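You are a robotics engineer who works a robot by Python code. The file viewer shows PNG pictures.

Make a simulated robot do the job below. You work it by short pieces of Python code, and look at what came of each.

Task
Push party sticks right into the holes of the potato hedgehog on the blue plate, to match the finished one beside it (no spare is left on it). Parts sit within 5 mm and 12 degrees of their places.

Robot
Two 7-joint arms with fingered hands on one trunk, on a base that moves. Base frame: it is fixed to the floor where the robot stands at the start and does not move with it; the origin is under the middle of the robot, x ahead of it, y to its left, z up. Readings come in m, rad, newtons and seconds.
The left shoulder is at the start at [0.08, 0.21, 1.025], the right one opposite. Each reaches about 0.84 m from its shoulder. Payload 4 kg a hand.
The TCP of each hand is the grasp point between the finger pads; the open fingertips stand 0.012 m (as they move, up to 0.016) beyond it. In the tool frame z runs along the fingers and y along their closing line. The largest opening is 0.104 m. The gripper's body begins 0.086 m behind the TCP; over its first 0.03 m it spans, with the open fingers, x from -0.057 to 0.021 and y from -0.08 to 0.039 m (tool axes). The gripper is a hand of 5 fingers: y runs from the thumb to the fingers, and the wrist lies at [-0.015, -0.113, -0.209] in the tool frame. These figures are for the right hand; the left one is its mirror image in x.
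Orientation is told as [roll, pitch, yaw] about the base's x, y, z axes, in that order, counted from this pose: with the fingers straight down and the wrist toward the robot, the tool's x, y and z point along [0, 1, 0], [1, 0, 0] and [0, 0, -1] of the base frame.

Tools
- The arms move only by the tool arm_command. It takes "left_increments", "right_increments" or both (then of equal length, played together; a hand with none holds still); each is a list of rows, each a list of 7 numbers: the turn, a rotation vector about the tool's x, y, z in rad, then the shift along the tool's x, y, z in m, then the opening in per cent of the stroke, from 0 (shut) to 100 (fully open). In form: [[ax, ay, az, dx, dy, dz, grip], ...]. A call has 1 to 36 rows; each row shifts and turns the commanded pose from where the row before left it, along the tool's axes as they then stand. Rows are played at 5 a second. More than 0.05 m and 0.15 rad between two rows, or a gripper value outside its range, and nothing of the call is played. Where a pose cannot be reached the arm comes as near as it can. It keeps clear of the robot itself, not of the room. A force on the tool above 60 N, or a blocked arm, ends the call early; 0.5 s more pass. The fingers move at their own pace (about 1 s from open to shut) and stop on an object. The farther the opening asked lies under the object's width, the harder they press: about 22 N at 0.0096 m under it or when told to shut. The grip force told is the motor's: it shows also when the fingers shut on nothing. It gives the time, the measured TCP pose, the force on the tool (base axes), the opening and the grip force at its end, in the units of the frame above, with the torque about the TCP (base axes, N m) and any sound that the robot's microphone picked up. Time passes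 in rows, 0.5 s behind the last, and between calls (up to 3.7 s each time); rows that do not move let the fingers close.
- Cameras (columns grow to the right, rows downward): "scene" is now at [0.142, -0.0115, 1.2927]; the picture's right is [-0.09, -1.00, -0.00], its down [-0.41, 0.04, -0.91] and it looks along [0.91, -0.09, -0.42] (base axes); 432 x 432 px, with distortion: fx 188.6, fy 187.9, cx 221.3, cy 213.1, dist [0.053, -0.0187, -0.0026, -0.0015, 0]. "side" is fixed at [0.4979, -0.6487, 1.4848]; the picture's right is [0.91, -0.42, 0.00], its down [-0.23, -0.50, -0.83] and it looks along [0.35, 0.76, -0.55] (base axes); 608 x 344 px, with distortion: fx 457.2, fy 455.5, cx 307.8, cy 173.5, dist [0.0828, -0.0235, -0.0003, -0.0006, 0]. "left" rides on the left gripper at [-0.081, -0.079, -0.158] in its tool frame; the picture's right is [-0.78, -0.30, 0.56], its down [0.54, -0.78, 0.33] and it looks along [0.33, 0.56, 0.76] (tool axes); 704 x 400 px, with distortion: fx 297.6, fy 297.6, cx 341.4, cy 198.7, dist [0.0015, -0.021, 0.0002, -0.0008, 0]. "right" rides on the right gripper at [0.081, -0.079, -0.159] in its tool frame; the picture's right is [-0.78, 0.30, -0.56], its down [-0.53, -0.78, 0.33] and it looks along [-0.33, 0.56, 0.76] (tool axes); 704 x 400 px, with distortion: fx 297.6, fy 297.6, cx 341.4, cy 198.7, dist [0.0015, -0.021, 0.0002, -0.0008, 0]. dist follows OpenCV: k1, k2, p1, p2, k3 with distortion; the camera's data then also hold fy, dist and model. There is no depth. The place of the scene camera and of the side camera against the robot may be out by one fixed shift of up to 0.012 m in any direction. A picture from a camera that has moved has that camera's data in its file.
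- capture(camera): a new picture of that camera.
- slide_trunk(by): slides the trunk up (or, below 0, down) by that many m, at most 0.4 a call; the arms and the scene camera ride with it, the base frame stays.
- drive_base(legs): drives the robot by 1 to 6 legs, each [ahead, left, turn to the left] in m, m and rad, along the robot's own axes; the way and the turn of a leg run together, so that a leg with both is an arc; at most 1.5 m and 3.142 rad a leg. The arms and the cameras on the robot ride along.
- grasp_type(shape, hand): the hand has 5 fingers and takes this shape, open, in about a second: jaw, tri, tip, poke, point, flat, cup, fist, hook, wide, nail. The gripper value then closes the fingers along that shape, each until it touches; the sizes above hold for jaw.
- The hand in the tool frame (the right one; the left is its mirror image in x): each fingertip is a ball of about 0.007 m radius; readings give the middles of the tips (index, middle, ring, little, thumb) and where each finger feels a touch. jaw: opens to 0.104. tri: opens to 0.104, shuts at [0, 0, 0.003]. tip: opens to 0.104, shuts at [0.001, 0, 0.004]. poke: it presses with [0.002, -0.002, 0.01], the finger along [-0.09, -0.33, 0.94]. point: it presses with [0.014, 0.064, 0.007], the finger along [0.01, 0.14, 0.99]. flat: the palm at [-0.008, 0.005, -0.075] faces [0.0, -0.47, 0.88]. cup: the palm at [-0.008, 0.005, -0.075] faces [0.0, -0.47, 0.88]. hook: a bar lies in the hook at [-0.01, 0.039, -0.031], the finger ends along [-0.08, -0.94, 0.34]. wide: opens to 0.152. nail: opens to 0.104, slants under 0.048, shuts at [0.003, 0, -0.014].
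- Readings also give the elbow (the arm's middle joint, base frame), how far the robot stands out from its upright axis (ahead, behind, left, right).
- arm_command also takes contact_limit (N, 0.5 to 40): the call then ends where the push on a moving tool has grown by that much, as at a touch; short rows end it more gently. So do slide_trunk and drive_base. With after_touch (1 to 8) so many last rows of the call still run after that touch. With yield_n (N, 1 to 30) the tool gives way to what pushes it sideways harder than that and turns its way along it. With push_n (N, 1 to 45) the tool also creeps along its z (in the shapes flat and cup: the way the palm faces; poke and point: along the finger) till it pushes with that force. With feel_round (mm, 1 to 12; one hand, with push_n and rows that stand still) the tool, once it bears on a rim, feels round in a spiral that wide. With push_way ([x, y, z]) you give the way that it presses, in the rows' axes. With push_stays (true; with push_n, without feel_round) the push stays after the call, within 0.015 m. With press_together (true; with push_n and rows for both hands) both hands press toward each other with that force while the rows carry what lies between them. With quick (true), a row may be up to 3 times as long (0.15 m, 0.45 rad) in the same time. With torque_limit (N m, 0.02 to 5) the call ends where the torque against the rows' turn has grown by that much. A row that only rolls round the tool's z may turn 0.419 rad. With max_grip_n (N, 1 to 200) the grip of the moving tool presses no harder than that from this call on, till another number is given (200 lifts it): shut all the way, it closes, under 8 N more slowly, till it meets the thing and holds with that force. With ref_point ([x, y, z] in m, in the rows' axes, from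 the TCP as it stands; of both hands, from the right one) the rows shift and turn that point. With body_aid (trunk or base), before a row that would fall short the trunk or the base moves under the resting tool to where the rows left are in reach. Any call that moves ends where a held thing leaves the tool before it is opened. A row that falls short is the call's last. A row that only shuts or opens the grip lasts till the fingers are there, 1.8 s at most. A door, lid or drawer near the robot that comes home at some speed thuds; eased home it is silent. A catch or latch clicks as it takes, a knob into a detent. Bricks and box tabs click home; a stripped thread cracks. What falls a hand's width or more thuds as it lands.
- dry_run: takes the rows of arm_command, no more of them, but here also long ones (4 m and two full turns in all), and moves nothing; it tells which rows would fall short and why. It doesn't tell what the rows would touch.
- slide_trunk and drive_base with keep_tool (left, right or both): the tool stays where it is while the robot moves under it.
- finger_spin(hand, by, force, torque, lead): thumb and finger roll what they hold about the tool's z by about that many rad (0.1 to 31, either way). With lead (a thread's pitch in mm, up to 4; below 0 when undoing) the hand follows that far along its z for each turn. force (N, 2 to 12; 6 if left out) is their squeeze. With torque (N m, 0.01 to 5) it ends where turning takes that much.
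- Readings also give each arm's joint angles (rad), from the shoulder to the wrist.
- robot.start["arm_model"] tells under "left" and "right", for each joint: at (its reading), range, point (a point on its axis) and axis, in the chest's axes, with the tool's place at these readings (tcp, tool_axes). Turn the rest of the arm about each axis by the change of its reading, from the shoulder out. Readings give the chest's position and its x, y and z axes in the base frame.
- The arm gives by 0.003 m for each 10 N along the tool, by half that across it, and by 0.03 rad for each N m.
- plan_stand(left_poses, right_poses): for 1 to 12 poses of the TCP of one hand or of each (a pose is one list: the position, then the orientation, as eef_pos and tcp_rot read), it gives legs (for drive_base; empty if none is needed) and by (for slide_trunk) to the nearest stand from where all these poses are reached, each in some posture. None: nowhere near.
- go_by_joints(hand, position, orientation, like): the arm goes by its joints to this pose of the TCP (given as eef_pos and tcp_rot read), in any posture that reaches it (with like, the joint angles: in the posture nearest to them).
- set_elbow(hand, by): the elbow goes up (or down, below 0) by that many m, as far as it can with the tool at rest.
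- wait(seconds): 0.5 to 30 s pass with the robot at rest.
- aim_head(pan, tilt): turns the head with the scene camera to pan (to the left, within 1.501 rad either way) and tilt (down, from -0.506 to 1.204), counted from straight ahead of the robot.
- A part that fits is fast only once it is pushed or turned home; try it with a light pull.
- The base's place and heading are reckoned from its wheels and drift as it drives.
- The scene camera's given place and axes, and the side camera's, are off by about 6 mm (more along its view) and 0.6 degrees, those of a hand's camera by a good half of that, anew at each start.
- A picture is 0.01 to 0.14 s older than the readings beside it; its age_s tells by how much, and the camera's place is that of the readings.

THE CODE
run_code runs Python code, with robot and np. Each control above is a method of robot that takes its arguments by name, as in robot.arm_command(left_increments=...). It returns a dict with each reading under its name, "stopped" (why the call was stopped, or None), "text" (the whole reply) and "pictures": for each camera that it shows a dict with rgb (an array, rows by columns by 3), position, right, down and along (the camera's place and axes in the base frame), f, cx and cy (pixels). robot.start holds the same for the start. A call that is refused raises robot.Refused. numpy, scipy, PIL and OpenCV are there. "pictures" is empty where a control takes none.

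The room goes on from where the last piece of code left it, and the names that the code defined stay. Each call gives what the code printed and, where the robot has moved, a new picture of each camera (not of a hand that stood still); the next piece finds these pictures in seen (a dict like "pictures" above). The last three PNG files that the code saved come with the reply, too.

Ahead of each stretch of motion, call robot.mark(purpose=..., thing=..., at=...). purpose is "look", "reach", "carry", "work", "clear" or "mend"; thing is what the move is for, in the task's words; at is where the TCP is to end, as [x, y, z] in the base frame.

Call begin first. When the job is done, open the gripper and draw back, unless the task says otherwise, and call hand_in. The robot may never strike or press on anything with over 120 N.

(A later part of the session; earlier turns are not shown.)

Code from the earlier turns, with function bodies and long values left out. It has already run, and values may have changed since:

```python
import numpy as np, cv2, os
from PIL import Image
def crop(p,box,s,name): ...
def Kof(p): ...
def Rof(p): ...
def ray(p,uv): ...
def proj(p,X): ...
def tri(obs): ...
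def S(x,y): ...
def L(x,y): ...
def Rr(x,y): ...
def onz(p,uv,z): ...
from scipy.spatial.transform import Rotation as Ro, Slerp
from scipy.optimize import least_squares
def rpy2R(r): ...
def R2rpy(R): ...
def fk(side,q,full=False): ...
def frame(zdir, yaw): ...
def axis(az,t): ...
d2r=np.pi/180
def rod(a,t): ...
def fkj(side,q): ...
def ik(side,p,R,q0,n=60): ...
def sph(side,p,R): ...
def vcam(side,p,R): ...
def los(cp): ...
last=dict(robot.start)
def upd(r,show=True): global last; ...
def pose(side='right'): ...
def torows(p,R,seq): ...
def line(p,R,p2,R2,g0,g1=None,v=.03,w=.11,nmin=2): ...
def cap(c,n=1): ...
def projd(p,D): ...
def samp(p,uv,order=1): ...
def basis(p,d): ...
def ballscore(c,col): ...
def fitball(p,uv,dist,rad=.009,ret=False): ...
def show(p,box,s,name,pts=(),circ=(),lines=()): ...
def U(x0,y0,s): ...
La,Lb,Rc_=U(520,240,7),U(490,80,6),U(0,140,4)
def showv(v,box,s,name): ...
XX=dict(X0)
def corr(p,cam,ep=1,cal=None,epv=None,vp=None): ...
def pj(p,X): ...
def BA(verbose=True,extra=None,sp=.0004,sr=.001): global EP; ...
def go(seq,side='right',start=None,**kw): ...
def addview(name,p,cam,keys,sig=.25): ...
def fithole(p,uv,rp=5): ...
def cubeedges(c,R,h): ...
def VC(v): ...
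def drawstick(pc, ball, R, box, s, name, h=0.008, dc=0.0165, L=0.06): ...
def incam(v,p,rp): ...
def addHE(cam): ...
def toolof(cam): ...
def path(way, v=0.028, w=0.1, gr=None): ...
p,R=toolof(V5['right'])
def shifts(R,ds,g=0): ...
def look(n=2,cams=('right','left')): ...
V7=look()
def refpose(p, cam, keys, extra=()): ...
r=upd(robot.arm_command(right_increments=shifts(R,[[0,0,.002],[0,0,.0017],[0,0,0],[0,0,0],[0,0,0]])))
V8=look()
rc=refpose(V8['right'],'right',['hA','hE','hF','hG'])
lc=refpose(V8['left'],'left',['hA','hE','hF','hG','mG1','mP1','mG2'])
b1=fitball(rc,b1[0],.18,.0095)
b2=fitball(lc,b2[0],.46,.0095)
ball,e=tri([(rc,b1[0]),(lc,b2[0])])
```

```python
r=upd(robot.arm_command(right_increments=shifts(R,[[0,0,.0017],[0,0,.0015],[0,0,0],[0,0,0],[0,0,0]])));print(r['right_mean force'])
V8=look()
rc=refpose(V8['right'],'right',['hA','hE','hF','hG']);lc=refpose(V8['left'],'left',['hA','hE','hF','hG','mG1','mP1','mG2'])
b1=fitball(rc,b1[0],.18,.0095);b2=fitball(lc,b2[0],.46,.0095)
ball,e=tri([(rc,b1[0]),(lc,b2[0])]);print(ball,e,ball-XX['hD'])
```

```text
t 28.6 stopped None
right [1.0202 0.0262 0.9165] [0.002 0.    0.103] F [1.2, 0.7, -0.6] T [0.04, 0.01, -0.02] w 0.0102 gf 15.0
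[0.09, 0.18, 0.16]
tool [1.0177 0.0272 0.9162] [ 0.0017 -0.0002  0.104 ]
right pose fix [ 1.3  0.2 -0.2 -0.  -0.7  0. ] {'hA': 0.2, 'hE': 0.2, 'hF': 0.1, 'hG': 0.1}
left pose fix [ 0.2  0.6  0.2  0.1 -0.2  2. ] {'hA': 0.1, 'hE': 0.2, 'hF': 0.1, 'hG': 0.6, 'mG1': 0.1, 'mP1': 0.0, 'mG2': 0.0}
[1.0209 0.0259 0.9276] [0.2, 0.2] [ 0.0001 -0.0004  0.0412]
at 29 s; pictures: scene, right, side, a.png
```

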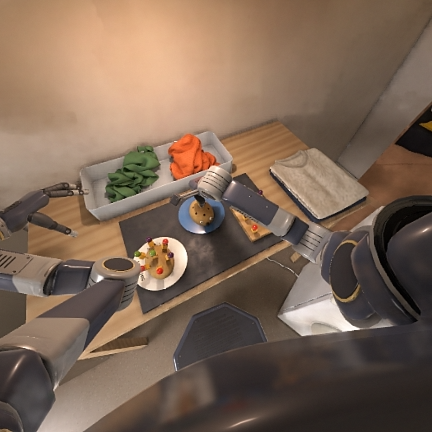

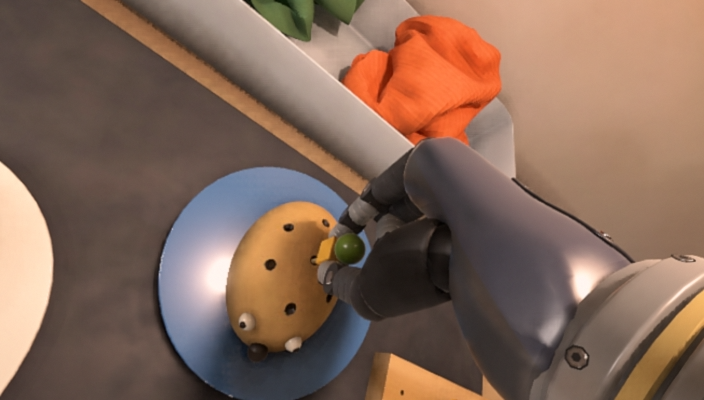

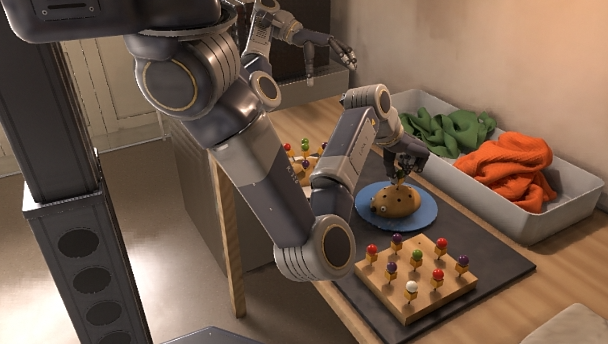

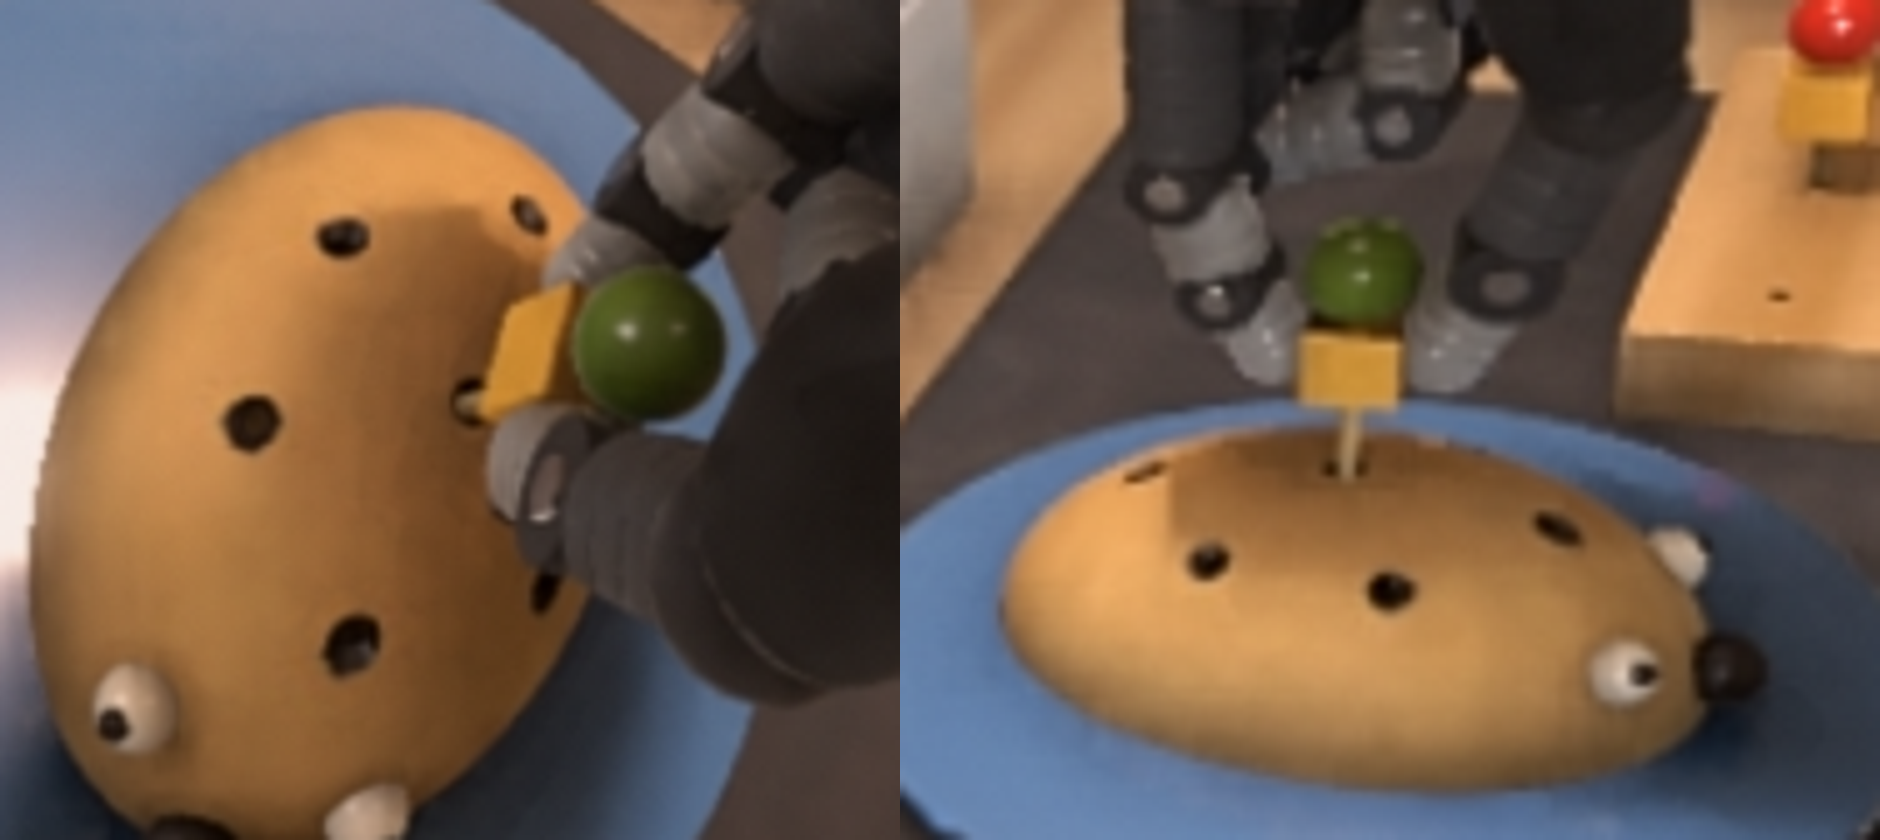

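```python
print(r['right_fingertips'],r.get('right_touch'))
lc=VC('l1')
yawP=np.arctan2(*(XX['hG']-XX['hA'])[1::-1]);yawM=np.arctan2(*(XX['mP1']-XX['mR2'])[1::-1]);print(yawP/d2r,yawM/d2r)
for k,uv,ax in [('mR1',La(727,489),axis(yawM-61*d2r,.58)),('mP1',La(494,579),axis(yawM,.61)),('mG1',La(862,670),axis(0,0)),('mR2',La(1203,830),axis(yawM+np.pi,.61)),('mP2',La(1036,582),axis(yawM-119*d2r,.58))]:
    o,d=ray(lc,uv);s=np.linalg.lstsq(np.c_[d,ax],XX[k]-o,rcond=None)[0];print(k,'exposed',s[1].round(4),'miss',(np.linalg.norm(o+s[0]*d-XX[k]+s[1]*ax)*1000).round(1),XX[k]-s[1]*ax)
Zr=Ro.from_euler('z',yawP+np.pi-yawM).as_matrix()
MAP={'A':'mP1','B':'mG2','C':'mR3','D':'mG1','E':'mR1','F':'mP2','G':'mR2'}
cm=np.mean([XX[m] for m in MAP.values()],0);ch=np.mean([XX['h'+k] for k in MAP],0)
for k,m in MAP.items():
    b=Zr@(XX[m]-cm);b[:2]+=ch[:2];b[2]=XX[m][2];v=b-XX['h'+k];n=np.linalg.norm(v)
    print(k,b,n.round(4),'tilt',(np.arccos(v[2]/n)/d2r).round(1),'az',(np.arctan2(v[1],v[0])/d2r).round(1))
nose=tri([(lc,La(204,581)),(VC('s0'),U(262,130,12)(790,415))]);print('model nose',nose,'own',XX['nose'])
```

```text
[[0.0015, 0.0118, 0.0041], [-0.0083, -0.0028, -0.0594], [-0.0249, -0.0041, -0.0657], [-0.0367, -0.0063, -0.0709], [-0.0005, -0.0119, 0.0031]] [[0.0004, 0.0077, 0.0038], None, None, None, [-0.0006, -0.0086, 0.003]]
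5.288500226433899 6.980293113995609
mR1 exposed 0.0408 miss 0.0 [0.8995 0.1951 0.8779]
mP1 exposed 0.0408 miss 0.3 [0.9158 0.222  0.8776]
mG1 exposed 0.0395 miss 0.2 [0.8815 0.2183 0.8866]
mR2 exposed 0.0403 miss 0.3 [0.8475 0.2137 0.8782]
mP2 exposed 0.0397 miss 0.7 [0.8691 0.1905 0.8779]
A [0.9633 0.0209 0.9111] 0.0392 tilt 35.7 az -174.6
B [ 0.9989 -0.0197  0.9097] 0.0381 tilt 34.0 az -115.0
C [ 1.0504 -0.0157  0.9104] 0.0388 tilt 34.3 az -55.8
D [1.0209 0.0258 0.926 ] 0.0396 tilt 0.8 az -80.0
E [0.9911 0.068  0.9121] 0.0404 tilt 32.4 az 124.5
F [1.0429 0.0731 0.911 ] 0.0398 tilt 33.9 az 65.3
G [1.078  0.0315 0.9112] 0.039 tilt 35.2 az 5.2
model nose (array([0.9463, 0.2252, 0.8536]), [1.1, 1.1]) own [0.957  0.02   0.8543]
at 29 s; pictures: none, as the robot has not moved
```

```python
robot.mark(purpose='work',thing='green party stick',at=[1.019,0.027,0.913])
r=upd(robot.arm_command(right_increments=shifts(R,[[0.0005,0,.005],[0.0005,0,.007],[0,0,.005]])))
r=upd(robot.arm_command(right_increments=shifts(R,[[0,0,-.005]]*3+[[0,0,-.003]]*2+[[0,0,-.002]]*4),contact_limit=12));print([l for l in r['text'].split('\n') if 'sound' in l or 'stop' in l or 'touch' in l or 'fingertips' in l])
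V9=look()
rc=refpose(V9['right'],'right',['hA','hE','hF','hG']);lc=refpose(V9['left'],'left',['hA','hE','hF','hG','mG1','mP1','mG2'])
b1=fitball(rc,b1[0],.18,.0095);b2=fitball(lc,U(490,105,7)(1352-900,290),.46,.0095)
ball,e=tri([(rc,b1[0]),(lc,b2[0])]);print(ball,e,ball-XX['hD'])
```

```text
t 29.5 stopped None
right [1.0213 0.0263 0.933 ] [0.002 0.    0.103] F [-0.1, -0.3, -0.2] T [-0.01, -0.01, -0.02] w 0.0109 gf 15.2
t 31.9 stopped stopped in row 9 (right hand): the force on the tool changed by as much as was asked; the commanded pose now lies on the row's line, as far along as the tool got
right [1.0201 0.0263 0.9122] [ 0.005 -0.008  0.107] F [-1.5, 0.1, 3.0] T [-0.01, 0.04, -0.04] w 0.0114 gf 15.4
['left_fingertips: [[-0.0057, 0.0581, 0.0025], [0.011, 0.0589, 0.0041], [0.0285, 0.059, 0.0005], [0.0437, 0.0568, -0.0187], [-0.0008, -0.059, 0.0016]]', 'right_fingertips: [[0.0015, 0.0118, 0.0041], [-0.0083, -0.0028, -0.0594], [-0.0249, -0.0041, -0.0657], [-0.0367, -0.0063, -0.0709], [0.0004, -0.0134, 0.0027]]', 'right_touch: [[0.0011, 0.0076, 0.0033], -, -, -, [0.0005, -0.0077, 0.0036]]', "stopped in row 9 (right hand): the force on the tool changed by as much as was asked; the commanded pose now lies on the row's line, as far along as the tool got"]
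tool [1.021  0.0262 0.9138] [ 0.0059 -0.0079  0.1015]
right pose fix [-0.3  0.7 -1.1  0.3  0.8  1.2] {'hA': 0.3, 'hE': 0.3, 'hF': 0.1, 'hG': 0.0}
left pose fix [ 0.6  0.3 -0.2  0.2 -0.2  1.5] {'hA': 0.2, 'hE': 0.1, 'hF': 0.1, 'hG': 0.8, 'mG1': 0.1, 'mP1': 0.1, 'mG2': 0.1}
[1.0234 0.0259 0.924 ] [0.1, 0.1] [ 0.0025 -0.0004  0.0376]
at 32 s; pictures: scene, right, side, a.png
```

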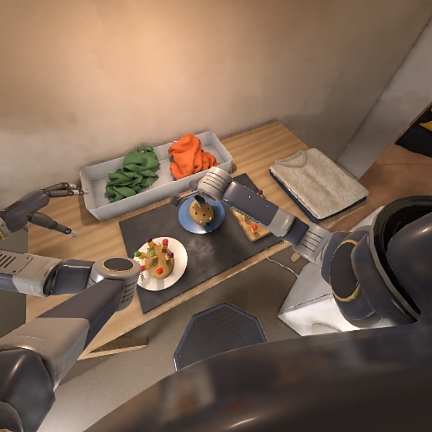

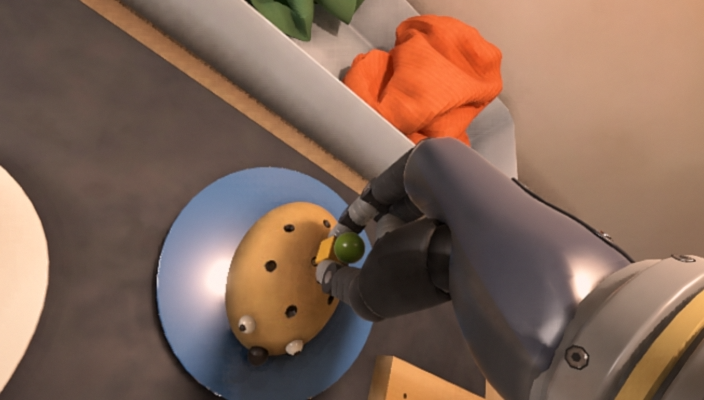

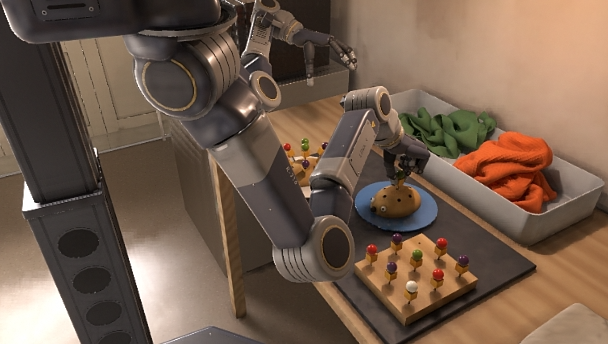

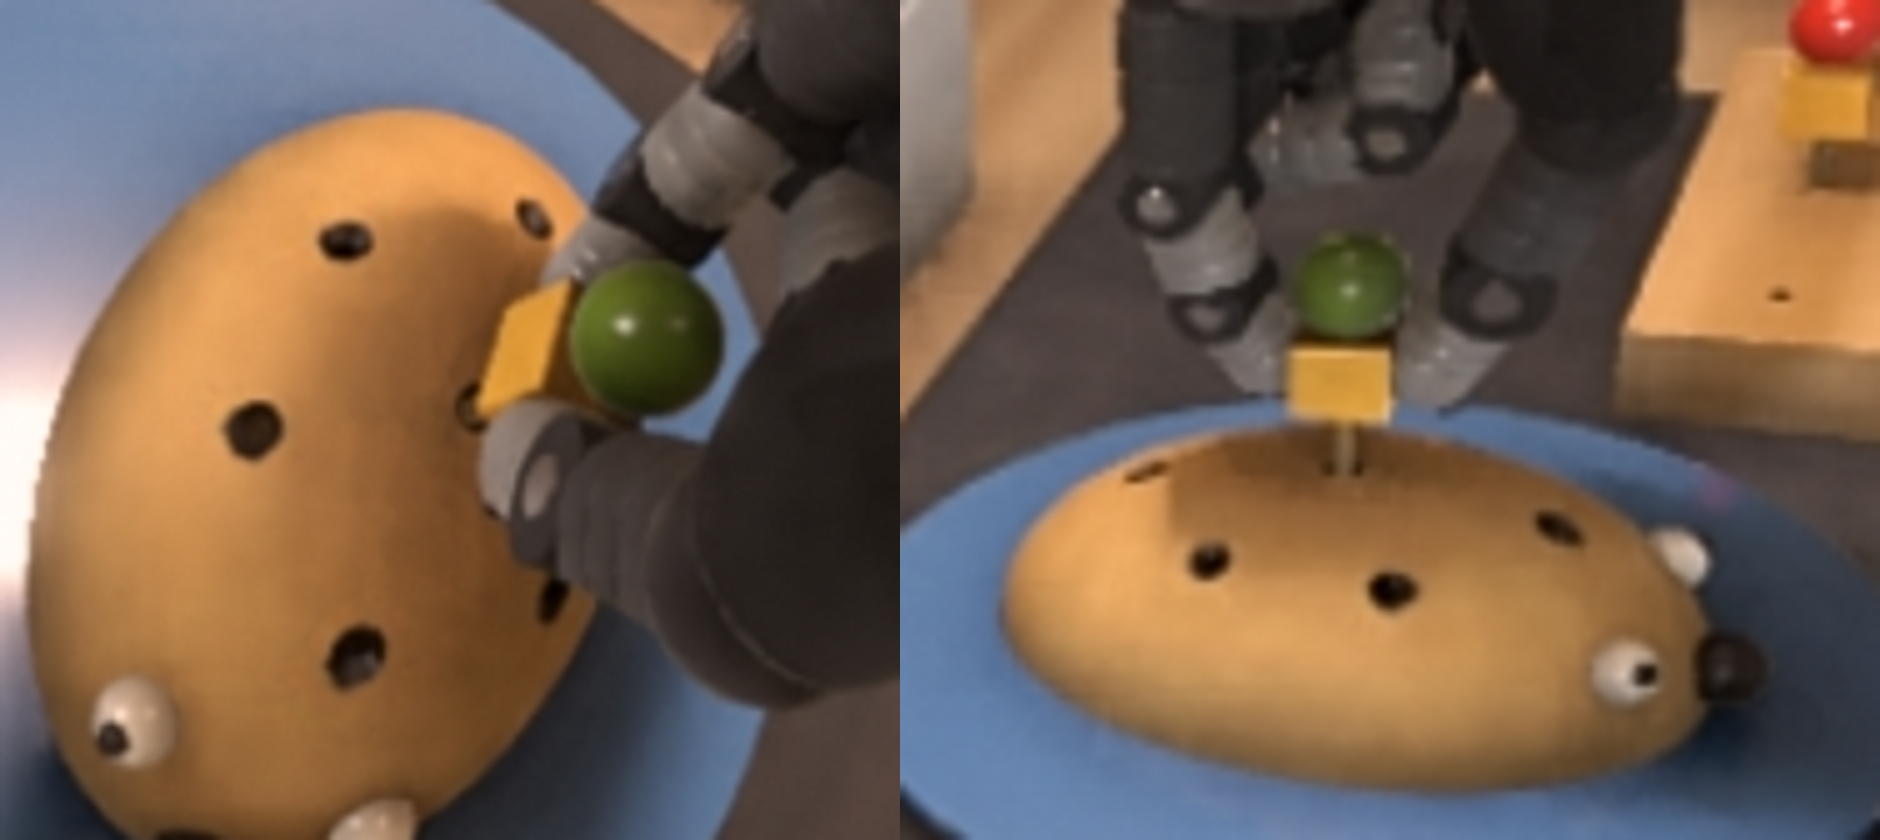

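```python
for dz in (.0016,.001,.001):
    r=upd(robot.arm_command(right_increments=shifts(R,[[-.0005,0,dz],[0,0,0],[0,0,0],[0,0,0]])),False);c_=cap('right');print(r['right_mean force'],toolof(c_)[0],r['right_eef_pos'])
    if r['right_mean force'][2]<-.7: break
V9=look()
rc=refpose(V9['right'],'right',['hA','hE','hF','hG']);lc=refpose(V9['left'],'left',['hA','hE','hF','mG1','mP1','mG2'])
b1=fitball(rc,b1[0],.18,.0095);b2=fitball(lc,b2[0],.46,.0095)
ball,e=tri([(rc,b1[0]),(lc,b2[0])]);print(ball,e,ball-XX['hD'])
```

```text
[-0.04, 0.2, 0.13] [1.0201 0.0281 0.9137] [1.0197, 0.0265, 0.9139]
[0.77, 0.26, -0.24] [1.0174 0.0269 0.9144] [1.0191, 0.0266, 0.9139]
[0.84, -0.55, 0.1] [1.0181 0.028  0.9167] [1.0193, 0.0265, 0.9159]
tool [1.0181 0.028  0.9167] [-0.0035 -0.0018  0.1047]
right pose fix [ 0.9 -0.2 -1.  -0.1 -0.2 -0.5] {'hA': 0.2, 'hE': 0.1, 'hF': 0.1, 'hG': 0.1}
left pose fix [ 0.1  0.5  0.  -0.2 -0.5  1.6] {'hA': 0.2, 'hE': 0.1, 'hF': 0.0, 'mG1': 0.0, 'mP1': 0.1, 'mG2': 0.0}
[1.0202 0.0276 0.9272] [0.6, 0.6] [-0.0006  0.0013  0.0408]
at 35 s; pictures: scene, side, a.png
```

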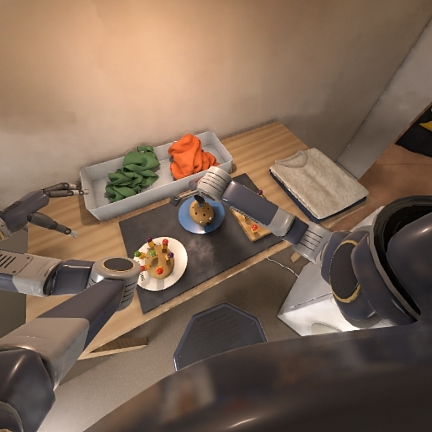

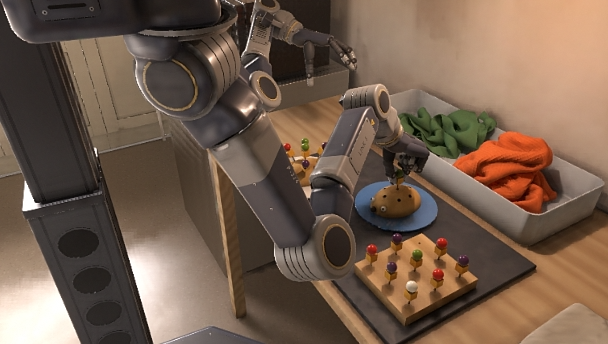

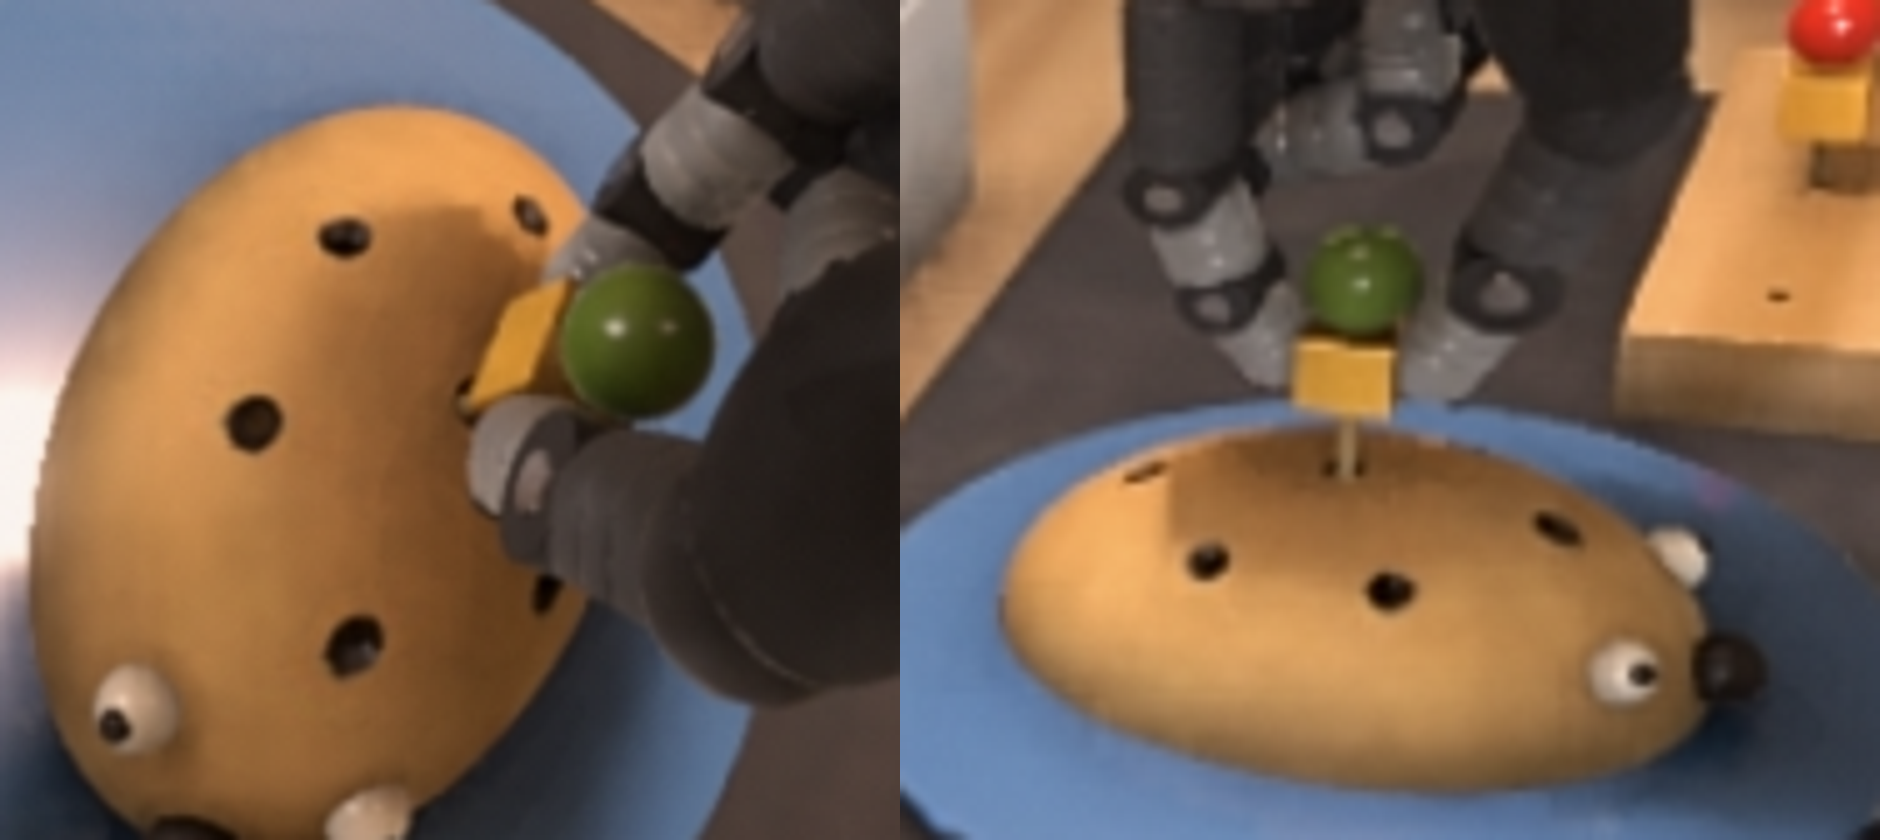

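```python
AX={'A':axis(yawP+np.pi,35*d2r),'G':axis(yawP,35*d2r),'D':axis(0,0),'B':axis(yawP-120*d2r,33.7*d2r),'C':axis(yawP-60*d2r,33.7*d2r),'E':axis(yawP+120*d2r,33.7*d2r),'F':axis(yawP+60*d2r,33.7*d2r)}
MB=np.array([XX[m] for m in MAP.values()]);ls,lr=sph('left',*pose('left'));c=np.array(last['chest position']);qn=np.array(last['right_joint angles'])
for k in 'EFGABC':
    for yaw in (6,20,35):
        Rk=frame(-AX[k],yaw*d2r);s,rr=sph('right',XX['h'+k]+AX[k]*.026,Rk)
        q,e,m,pts=ik('right',XX['h'+k]+AX[k]*.026-c,Rk,qn);q2,e2,m2,_=ik('right',XX['h'+k]+AX[k]*.065-c,Rk,qn)
        print(k,yaw,'cam',s[-1].round(3),'model',(np.linalg.norm(s[:,None]-MB[None],axis=2)-rr[:,None]-.01).min().round(3),'left',(np.linalg.norm(s[:,None]-ls[None],axis=2)-rr[:,None]-lr[None]).min().round(3),'ik',round(max(e,e2),3),round(min(m,m2),2),'elbow',(pts[3]+c).round(2))
```

```text
E 6 cam [0.856 0.199 0.976] model 0.014 left 0.176 ik 0.0 0.59 elbow [ 0.63 -0.1   0.98]
E 20 cam [0.84  0.175 0.982] model 0.03 left 0.204 ik 0.0 0.64 elbow [ 0.63 -0.1   0.98]
E 35 cam [0.828 0.148 0.993] model 0.046 left 0.21 ik 0.0 0.64 elbow [ 0.63 -0.11  0.98]
F 6 cam [0.982 0.224 1.025] model 0.076 left 0.092 ik 0.0 0.27 elbow [ 0.82 -0.09  1.08]
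F 20 cam [0.968 0.203 1.041] model 0.09 left 0.113 ik 0.0 0.37 elbow [ 0.83 -0.12  1.1 ]
F 35 cam [0.961 0.177 1.059] model 0.109 left 0.138 ik 0.0 0.46 elbow [ 0.84 -0.14  1.12]
G 6 cam [1.088 0.118 1.09 ] model 0.168 left 0.171 ik 0.0 0.46 elbow [ 0.85 -0.15  1.13]
G 20 cam [1.075 0.093 1.101] model 0.181 left 0.196 ik 0.0 0.5 elbow [ 0.84 -0.15  1.13]
G 35 cam [1.068 0.062 1.108] model 0.196 left 0.227 ik 0.0 0.46 elbow [ 0.84 -0.15  1.13]
A 6 cam [0.794 0.091 0.989] model 0.085 left 0.297 ik 0.0 0.17 elbow [ 0.66 -0.29  1.07]
A 20 cam [0.782 0.066 0.979] model 0.103 left 0.285 ik 0.0 0.17 elbow [ 0.66 -0.31  1.08]
A 35 cam [0.775 0.035 0.972] model 0.124 left 0.276 ik 0.0 0.21 elbow [ 0.65 -0.32  1.1 ]
B 6 cam [ 0.865 -0.027  1.058] model 0.177 left 0.345 ik 0.0 0.37 elbow [ 0.6  -0.3   1.06]
B 20 cam [ 0.851 -0.048  1.041] model 0.191 left 0.331 ik 0.0 0.32 elbow [ 0.59 -0.29  1.05]
B 35 cam [ 0.844 -0.074  1.024] model 0.187 left 0.319 ik 0.0 0.77 elbow [ 0.59 -0.11  0.98]
C 6 cam [ 1.017 -0.026  1.107] model 0.191 left 0.317 ik 0.0 0.72 elbow [ 0.72 -0.22  1.04]
C 20 cam [ 1.   -0.05  1.1 ] model 0.204 left 0.335 ik 0.0 0.72 elbow [ 0.72 -0.22  1.04]
C 35 cam [ 0.989 -0.078  1.089] model 0.213 left 0.321 ik 0.0 0.67 elbow [ 0.73 -0.21  1.04]
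at 35 s; pictures: none, as the robot has not moved
```

```python
lc=VC('l1');MAX={m:Zr.T@AX[k] for k,m in MAP.items()}
def overlay(pc,Rs,box,s):
    ls=[]
    for m,Rm in Rs.items():
        c_=XX[m]+Rm[:,2]*.016;ls+=[(pj(pc,a),pj(pc,b)) for a,b in cubeedges(c_,Rm,.0075)]
    return show(pc,box,s,None,lines=ls)
H1={m:frame(-MAX[m],yawM) for m in MAX}
H2={m:frame(-MAX[m],np.arctan2(MAX[m][1],MAX[m][0]) if m!='mG1' else yawM) for m in MAX}
Image.fromarray(overlay(lc,H1,(540,245,704,400),8)).save('a.png');Image.fromarray(overlay(lc,H2,(540,245,704,400),8)).save('b.png')
```

```text
at 35 s; pictures: a.png, b.png
```

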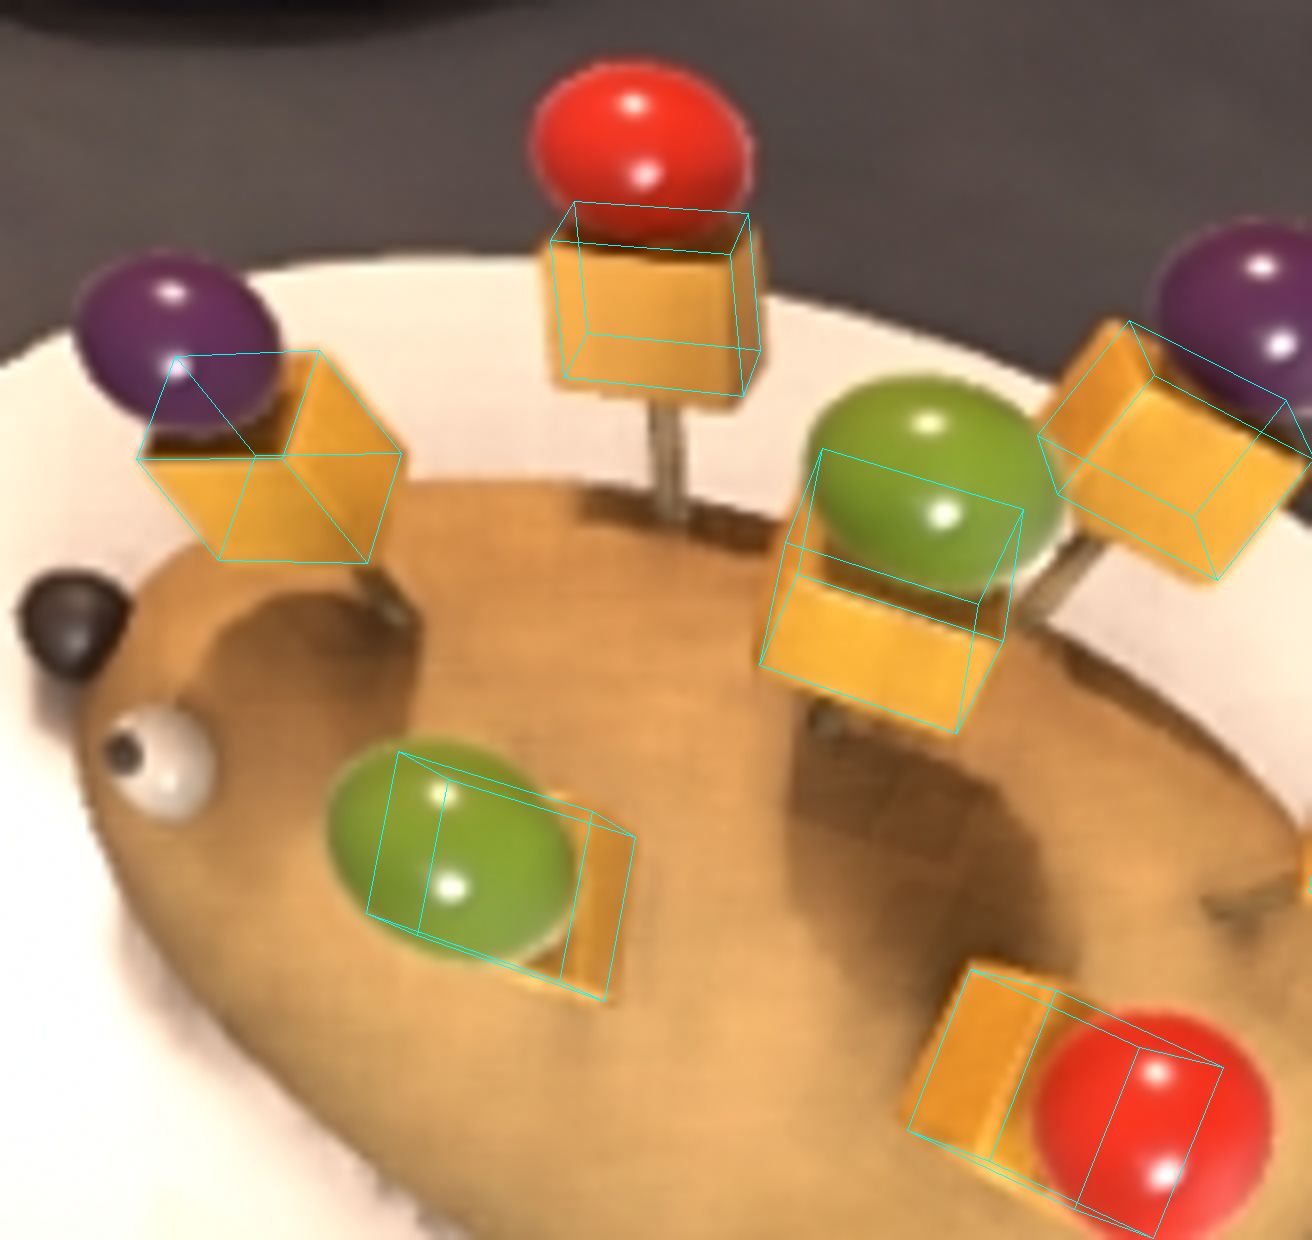

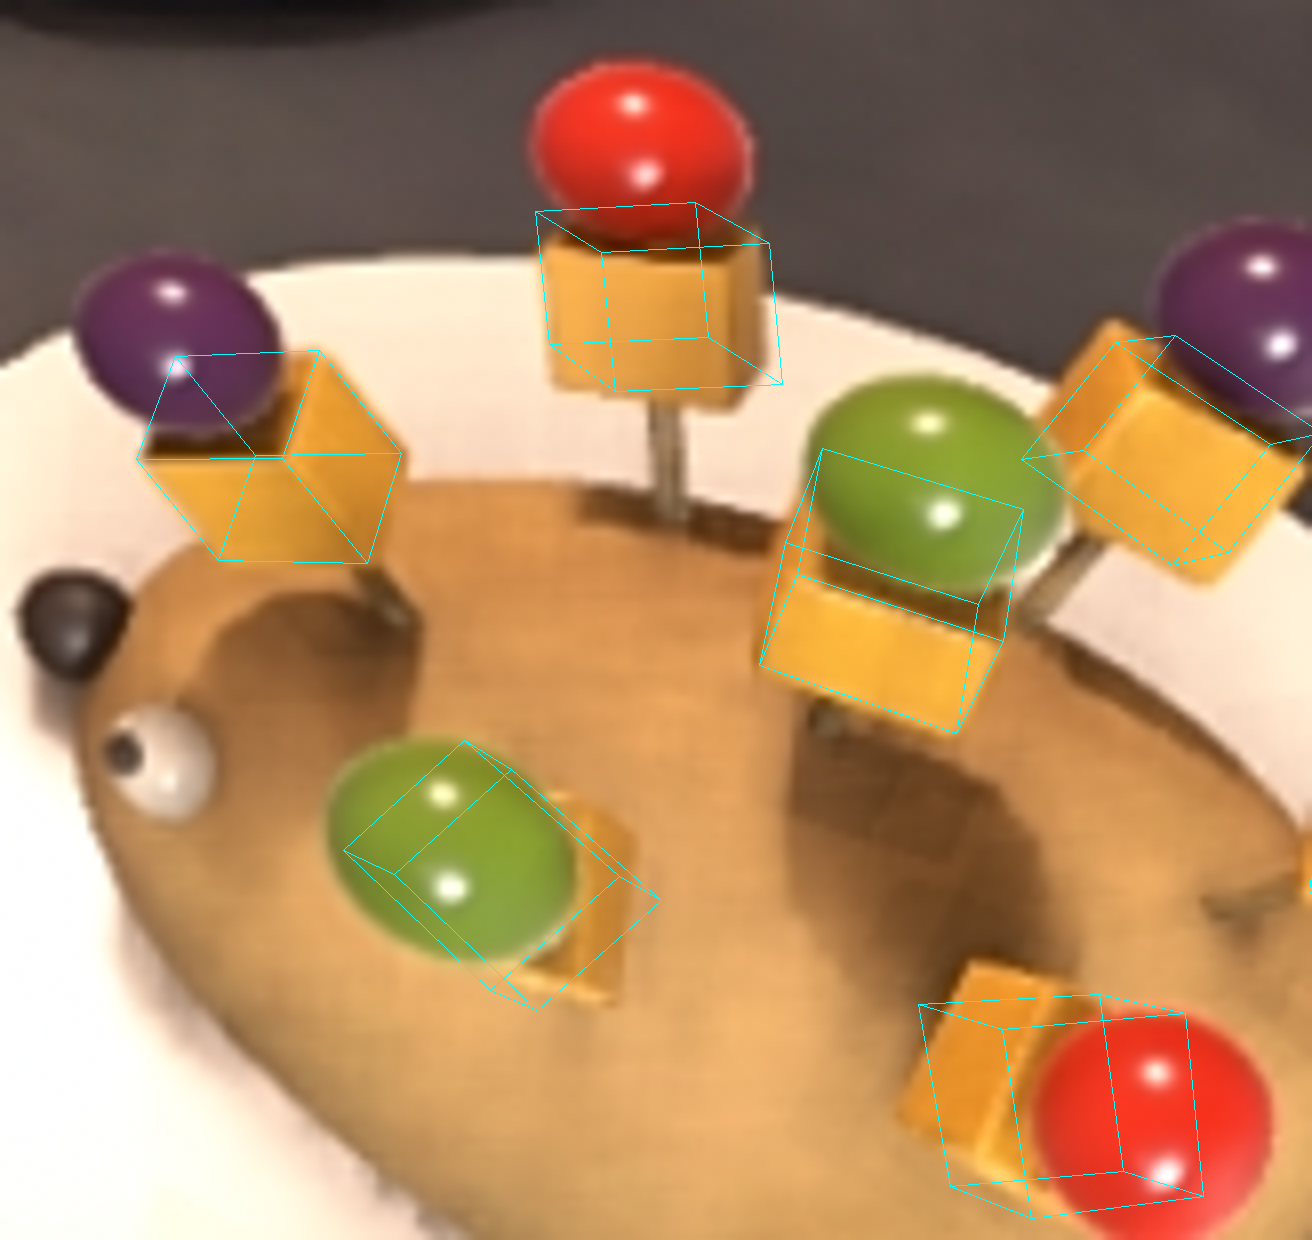

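```python
LASTVP={}
def refpose(p,cam,keys,quiet=False):
    pc=corr(p,cam);obs=[];Hh,W=p['rgb'].shape[:2]
    for k in keys:
        uv=pj(pc,XX[k]);D=np.linalg.norm(XX[k]-pc['position'])
        if not(12<uv[0]<W-12 and 12<uv[1]<Hh-12): continue
        q,a=fithole(p,uv,.0034/D*p['f']*1.75) if k[0]=='h' else fitball(p,uv,D,.0092)[:2]
        if a>0: obs.append((k,q))
    def f(x):
        c_=corr(p,cam,vp=x);return np.r_[x/np.r_[[.001]*3,[.002]*3],np.concatenate([(pj(c_,XX[k])-q)/(.2 if k[0] in'hm' else .4) for k,q in obs])]
    s=least_squares(f,np.zeros(6),loss='soft_l1',f_scale=1.5,x_scale=.001);c_=corr(p,cam,vp=s.x);LASTVP[cam]=s.x
    if not quiet: print(cam,'pose fix',(s.x*1000).round(1),{k:round(float(np.linalg.norm(pj(c_,XX[k])-q)),1) for k,q in obs})
    return c_
def toolfix(p): return toolof(corr(p,'right',cal=np.zeros(6),vp=LASTVP['right']))
RG=rpy2R([0,0,6*d2r]);INH=np.array([0,.0015,-.0122]);OPEN=28
def gpose(k): return XX[k]-RG@INH
def fl(v): return [round(float(x),4) for x in v]
r=upd(robot.arm_command(right_increments=shifts(R,[[.0006,-.0004,-.002],[0,0,-.0015],[0,0,-.0012]]),contact_limit=4))
c_=cap('right',1);refpose(c_,'right',['hA','hE','hF','hG']);p,R=toolfix(c_);print(p)
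def tonext(p,R,k,lift=.042,via=None):
    g=gpose(k);up=p-R[:,2]*lift;hov=g+[0,0,.045];zt=max(up[2]+.006,.957)
    way=[(p,R,OPEN),(up,R,OPEN,2.5)]
    sl=Slerp([0,1],Ro.from_matrix([R,RG]))
    way+=via(up,hov,sl) if via else [(np.r_[(up*.75+hov*.25)[:2],zt],sl(.25).as_matrix(),OPEN),(np.r_[(up*.2+hov*.8)[:2],.95],sl(.9).as_matrix(),OPEN)]
    way+=[(hov,RG,OPEN,1.2),(g,RG,OPEN,3.2)]
    return path(way)
seq=tonext(p,R,'r2');print(np.array([s[0] for s in seq]))
```

```text
t 36.0 stopped stopped in row 3 (right hand): the force on the tool changed by as much as was asked; the commanded pose now lies on the row's line, as far along as the tool got
right [1.0195 0.0261 0.9136] [-0.005 -0.002  0.103] F [-0.2, 1.1, 0.6] T [0.01, 0.0, -0.01] w 0.0116 gf 15.2
right pose fix [ 0.  -0.2 -0.8 -0.2  0.4  0.2] {'hA': 0.2, 'hE': 0.2, 'hF': 0.1, 'hG': 0.1}
[1.0194 0.0272 0.9127]
[[ 1.0194  0.0272  0.9218]
 [ 1.0193  0.0273  0.9326]
 [ 1.0192  0.0269  0.9447]
 [ 1.0179  0.0183  0.9541]
 [ 1.0147 -0.0026  0.9584]
 [ 1.0109 -0.0277  0.9594]
 [ 1.007  -0.0537  0.9573]
 [ 1.003  -0.0801  0.9546]
 [ 0.999  -0.1065  0.9518]
 [ 0.9952 -0.1312  0.9452]
 [ 0.992  -0.1521  0.9334]
 [ 0.9905 -0.1621  0.9213]
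 [ 0.9904 -0.1628  0.9099]
 [ 0.9904 -0.1628  0.8996]
 [ 0.9904 -0.1628  0.8906]
 [ 0.9904 -0.1628  0.883 ]]
at 36 s; pictures: scene, side
```

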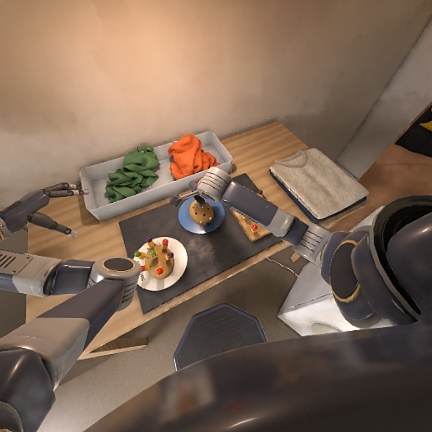

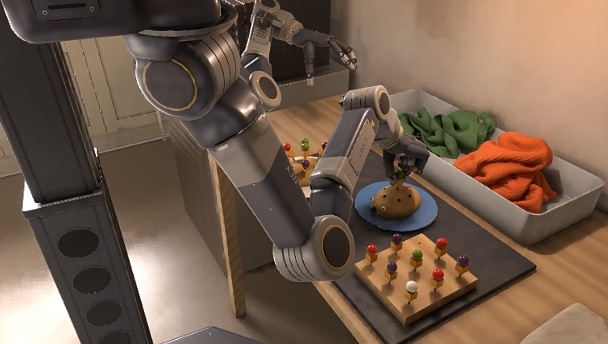

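```python
def release(p,R,thing,lift=.043,ax=None):
    ax=-R[:,2] if ax is None else ax;up=p+ax*lift
    robot.mark(purpose='clear',thing=thing,at=fl(up))
    go([(p,R,OPEN)]+[(p+ax*lift*a,R,OPEN) for a in(.15,.42,.75,1.)],start=(p,R));return up,R
def reach(p,R,k,thing,mid=None):
    g=gpose(k);hov=g+[0,0,.045];sl=Slerp([0,1],Ro.from_matrix([R,RG]))
    way=[(p,R,OPEN)]+(mid or [(np.r_[(p*.7+hov*.3)[:2],.96],sl(.3).as_matrix(),OPEN),(np.r_[(p*.15+hov*.85)[:2],.948],sl(.95).as_matrix(),OPEN)])+[(hov,RG,OPEN,1.2),(g,RG,OPEN,3.2)]
    robot.mark(purpose='reach',thing=thing,at=fl(g));return go(path(way),start=(p,R))
def atstick(k,keys):
    V={c_:cap(c_,1) for c_ in('right','left')};rc=refpose(V['right'],'right',keys);p,R=toolfix(V['right'])
    uv=pj(rc,XX[k]);q,a,e=fitball(rc,uv,np.linalg.norm(XX[k]-rc['position']),.0093);b=onz(rc,q,XX[k][2])
    print('fruit',b,XX[k],'px',(q-uv).round(1),'in tool',R.T@(b-p),'need',R.T@(b-p)-INH)
    lc=corr(V['left'],'left');u=pj(lc,XX[k]);u=np.clip(u,[50,45],[654,355])
    Image.fromarray(np.hstack([show(rc,(275,190,395,310),7,None,circ=[(q,a)]),show(lc,(u[0]-45,u[1]-45,u[0]+45,u[1]+45),10,None)[30:870]])).save('a.png')
    return V,p,R,R.T@(b-p)-INH
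p,R=release(p,R,'green party stick')
r=reach(p,R,'r2','red party stick');print(r['right_elbow'])
V,p,R,need=atstick('r2',['hA','hB','hC','hE','p1','g2'])
```

```text
t 38.4 stopped None
right [1.0188 0.0274 0.9577] [-0.005 -0.002  0.103] F [-0.2, -0.2, -0.5] T [-0.03, 0.01, -0.02] w 0.0282 gf 0.0
t 41.4 stopped None
right [ 0.9915 -0.1642  0.8827] [-0.003 -0.002  0.105] F [0.4, 0.6, -0.3] T [0.02, 0.01, 0.03] w 0.0282 gf 0.2
[0.5898, -0.2129, 0.998]
right pose fix [ 0.3  0.2  0.2 -2.1 -1.7  2.5] {'hA': 1.7, 'hB': 0.5, 'hC': 0.4, 'p1': 1.1, 'g2': 0.4}
fruit [ 0.9923 -0.1627  0.8952] [ 0.9919 -0.1627  0.8952] px [ 0.2 -0.5] in tool [ 0.0012  0.002  -0.0115] need [0.0012 0.0005 0.0007]
at 41 s; pictures: scene, right, side, a.png
```

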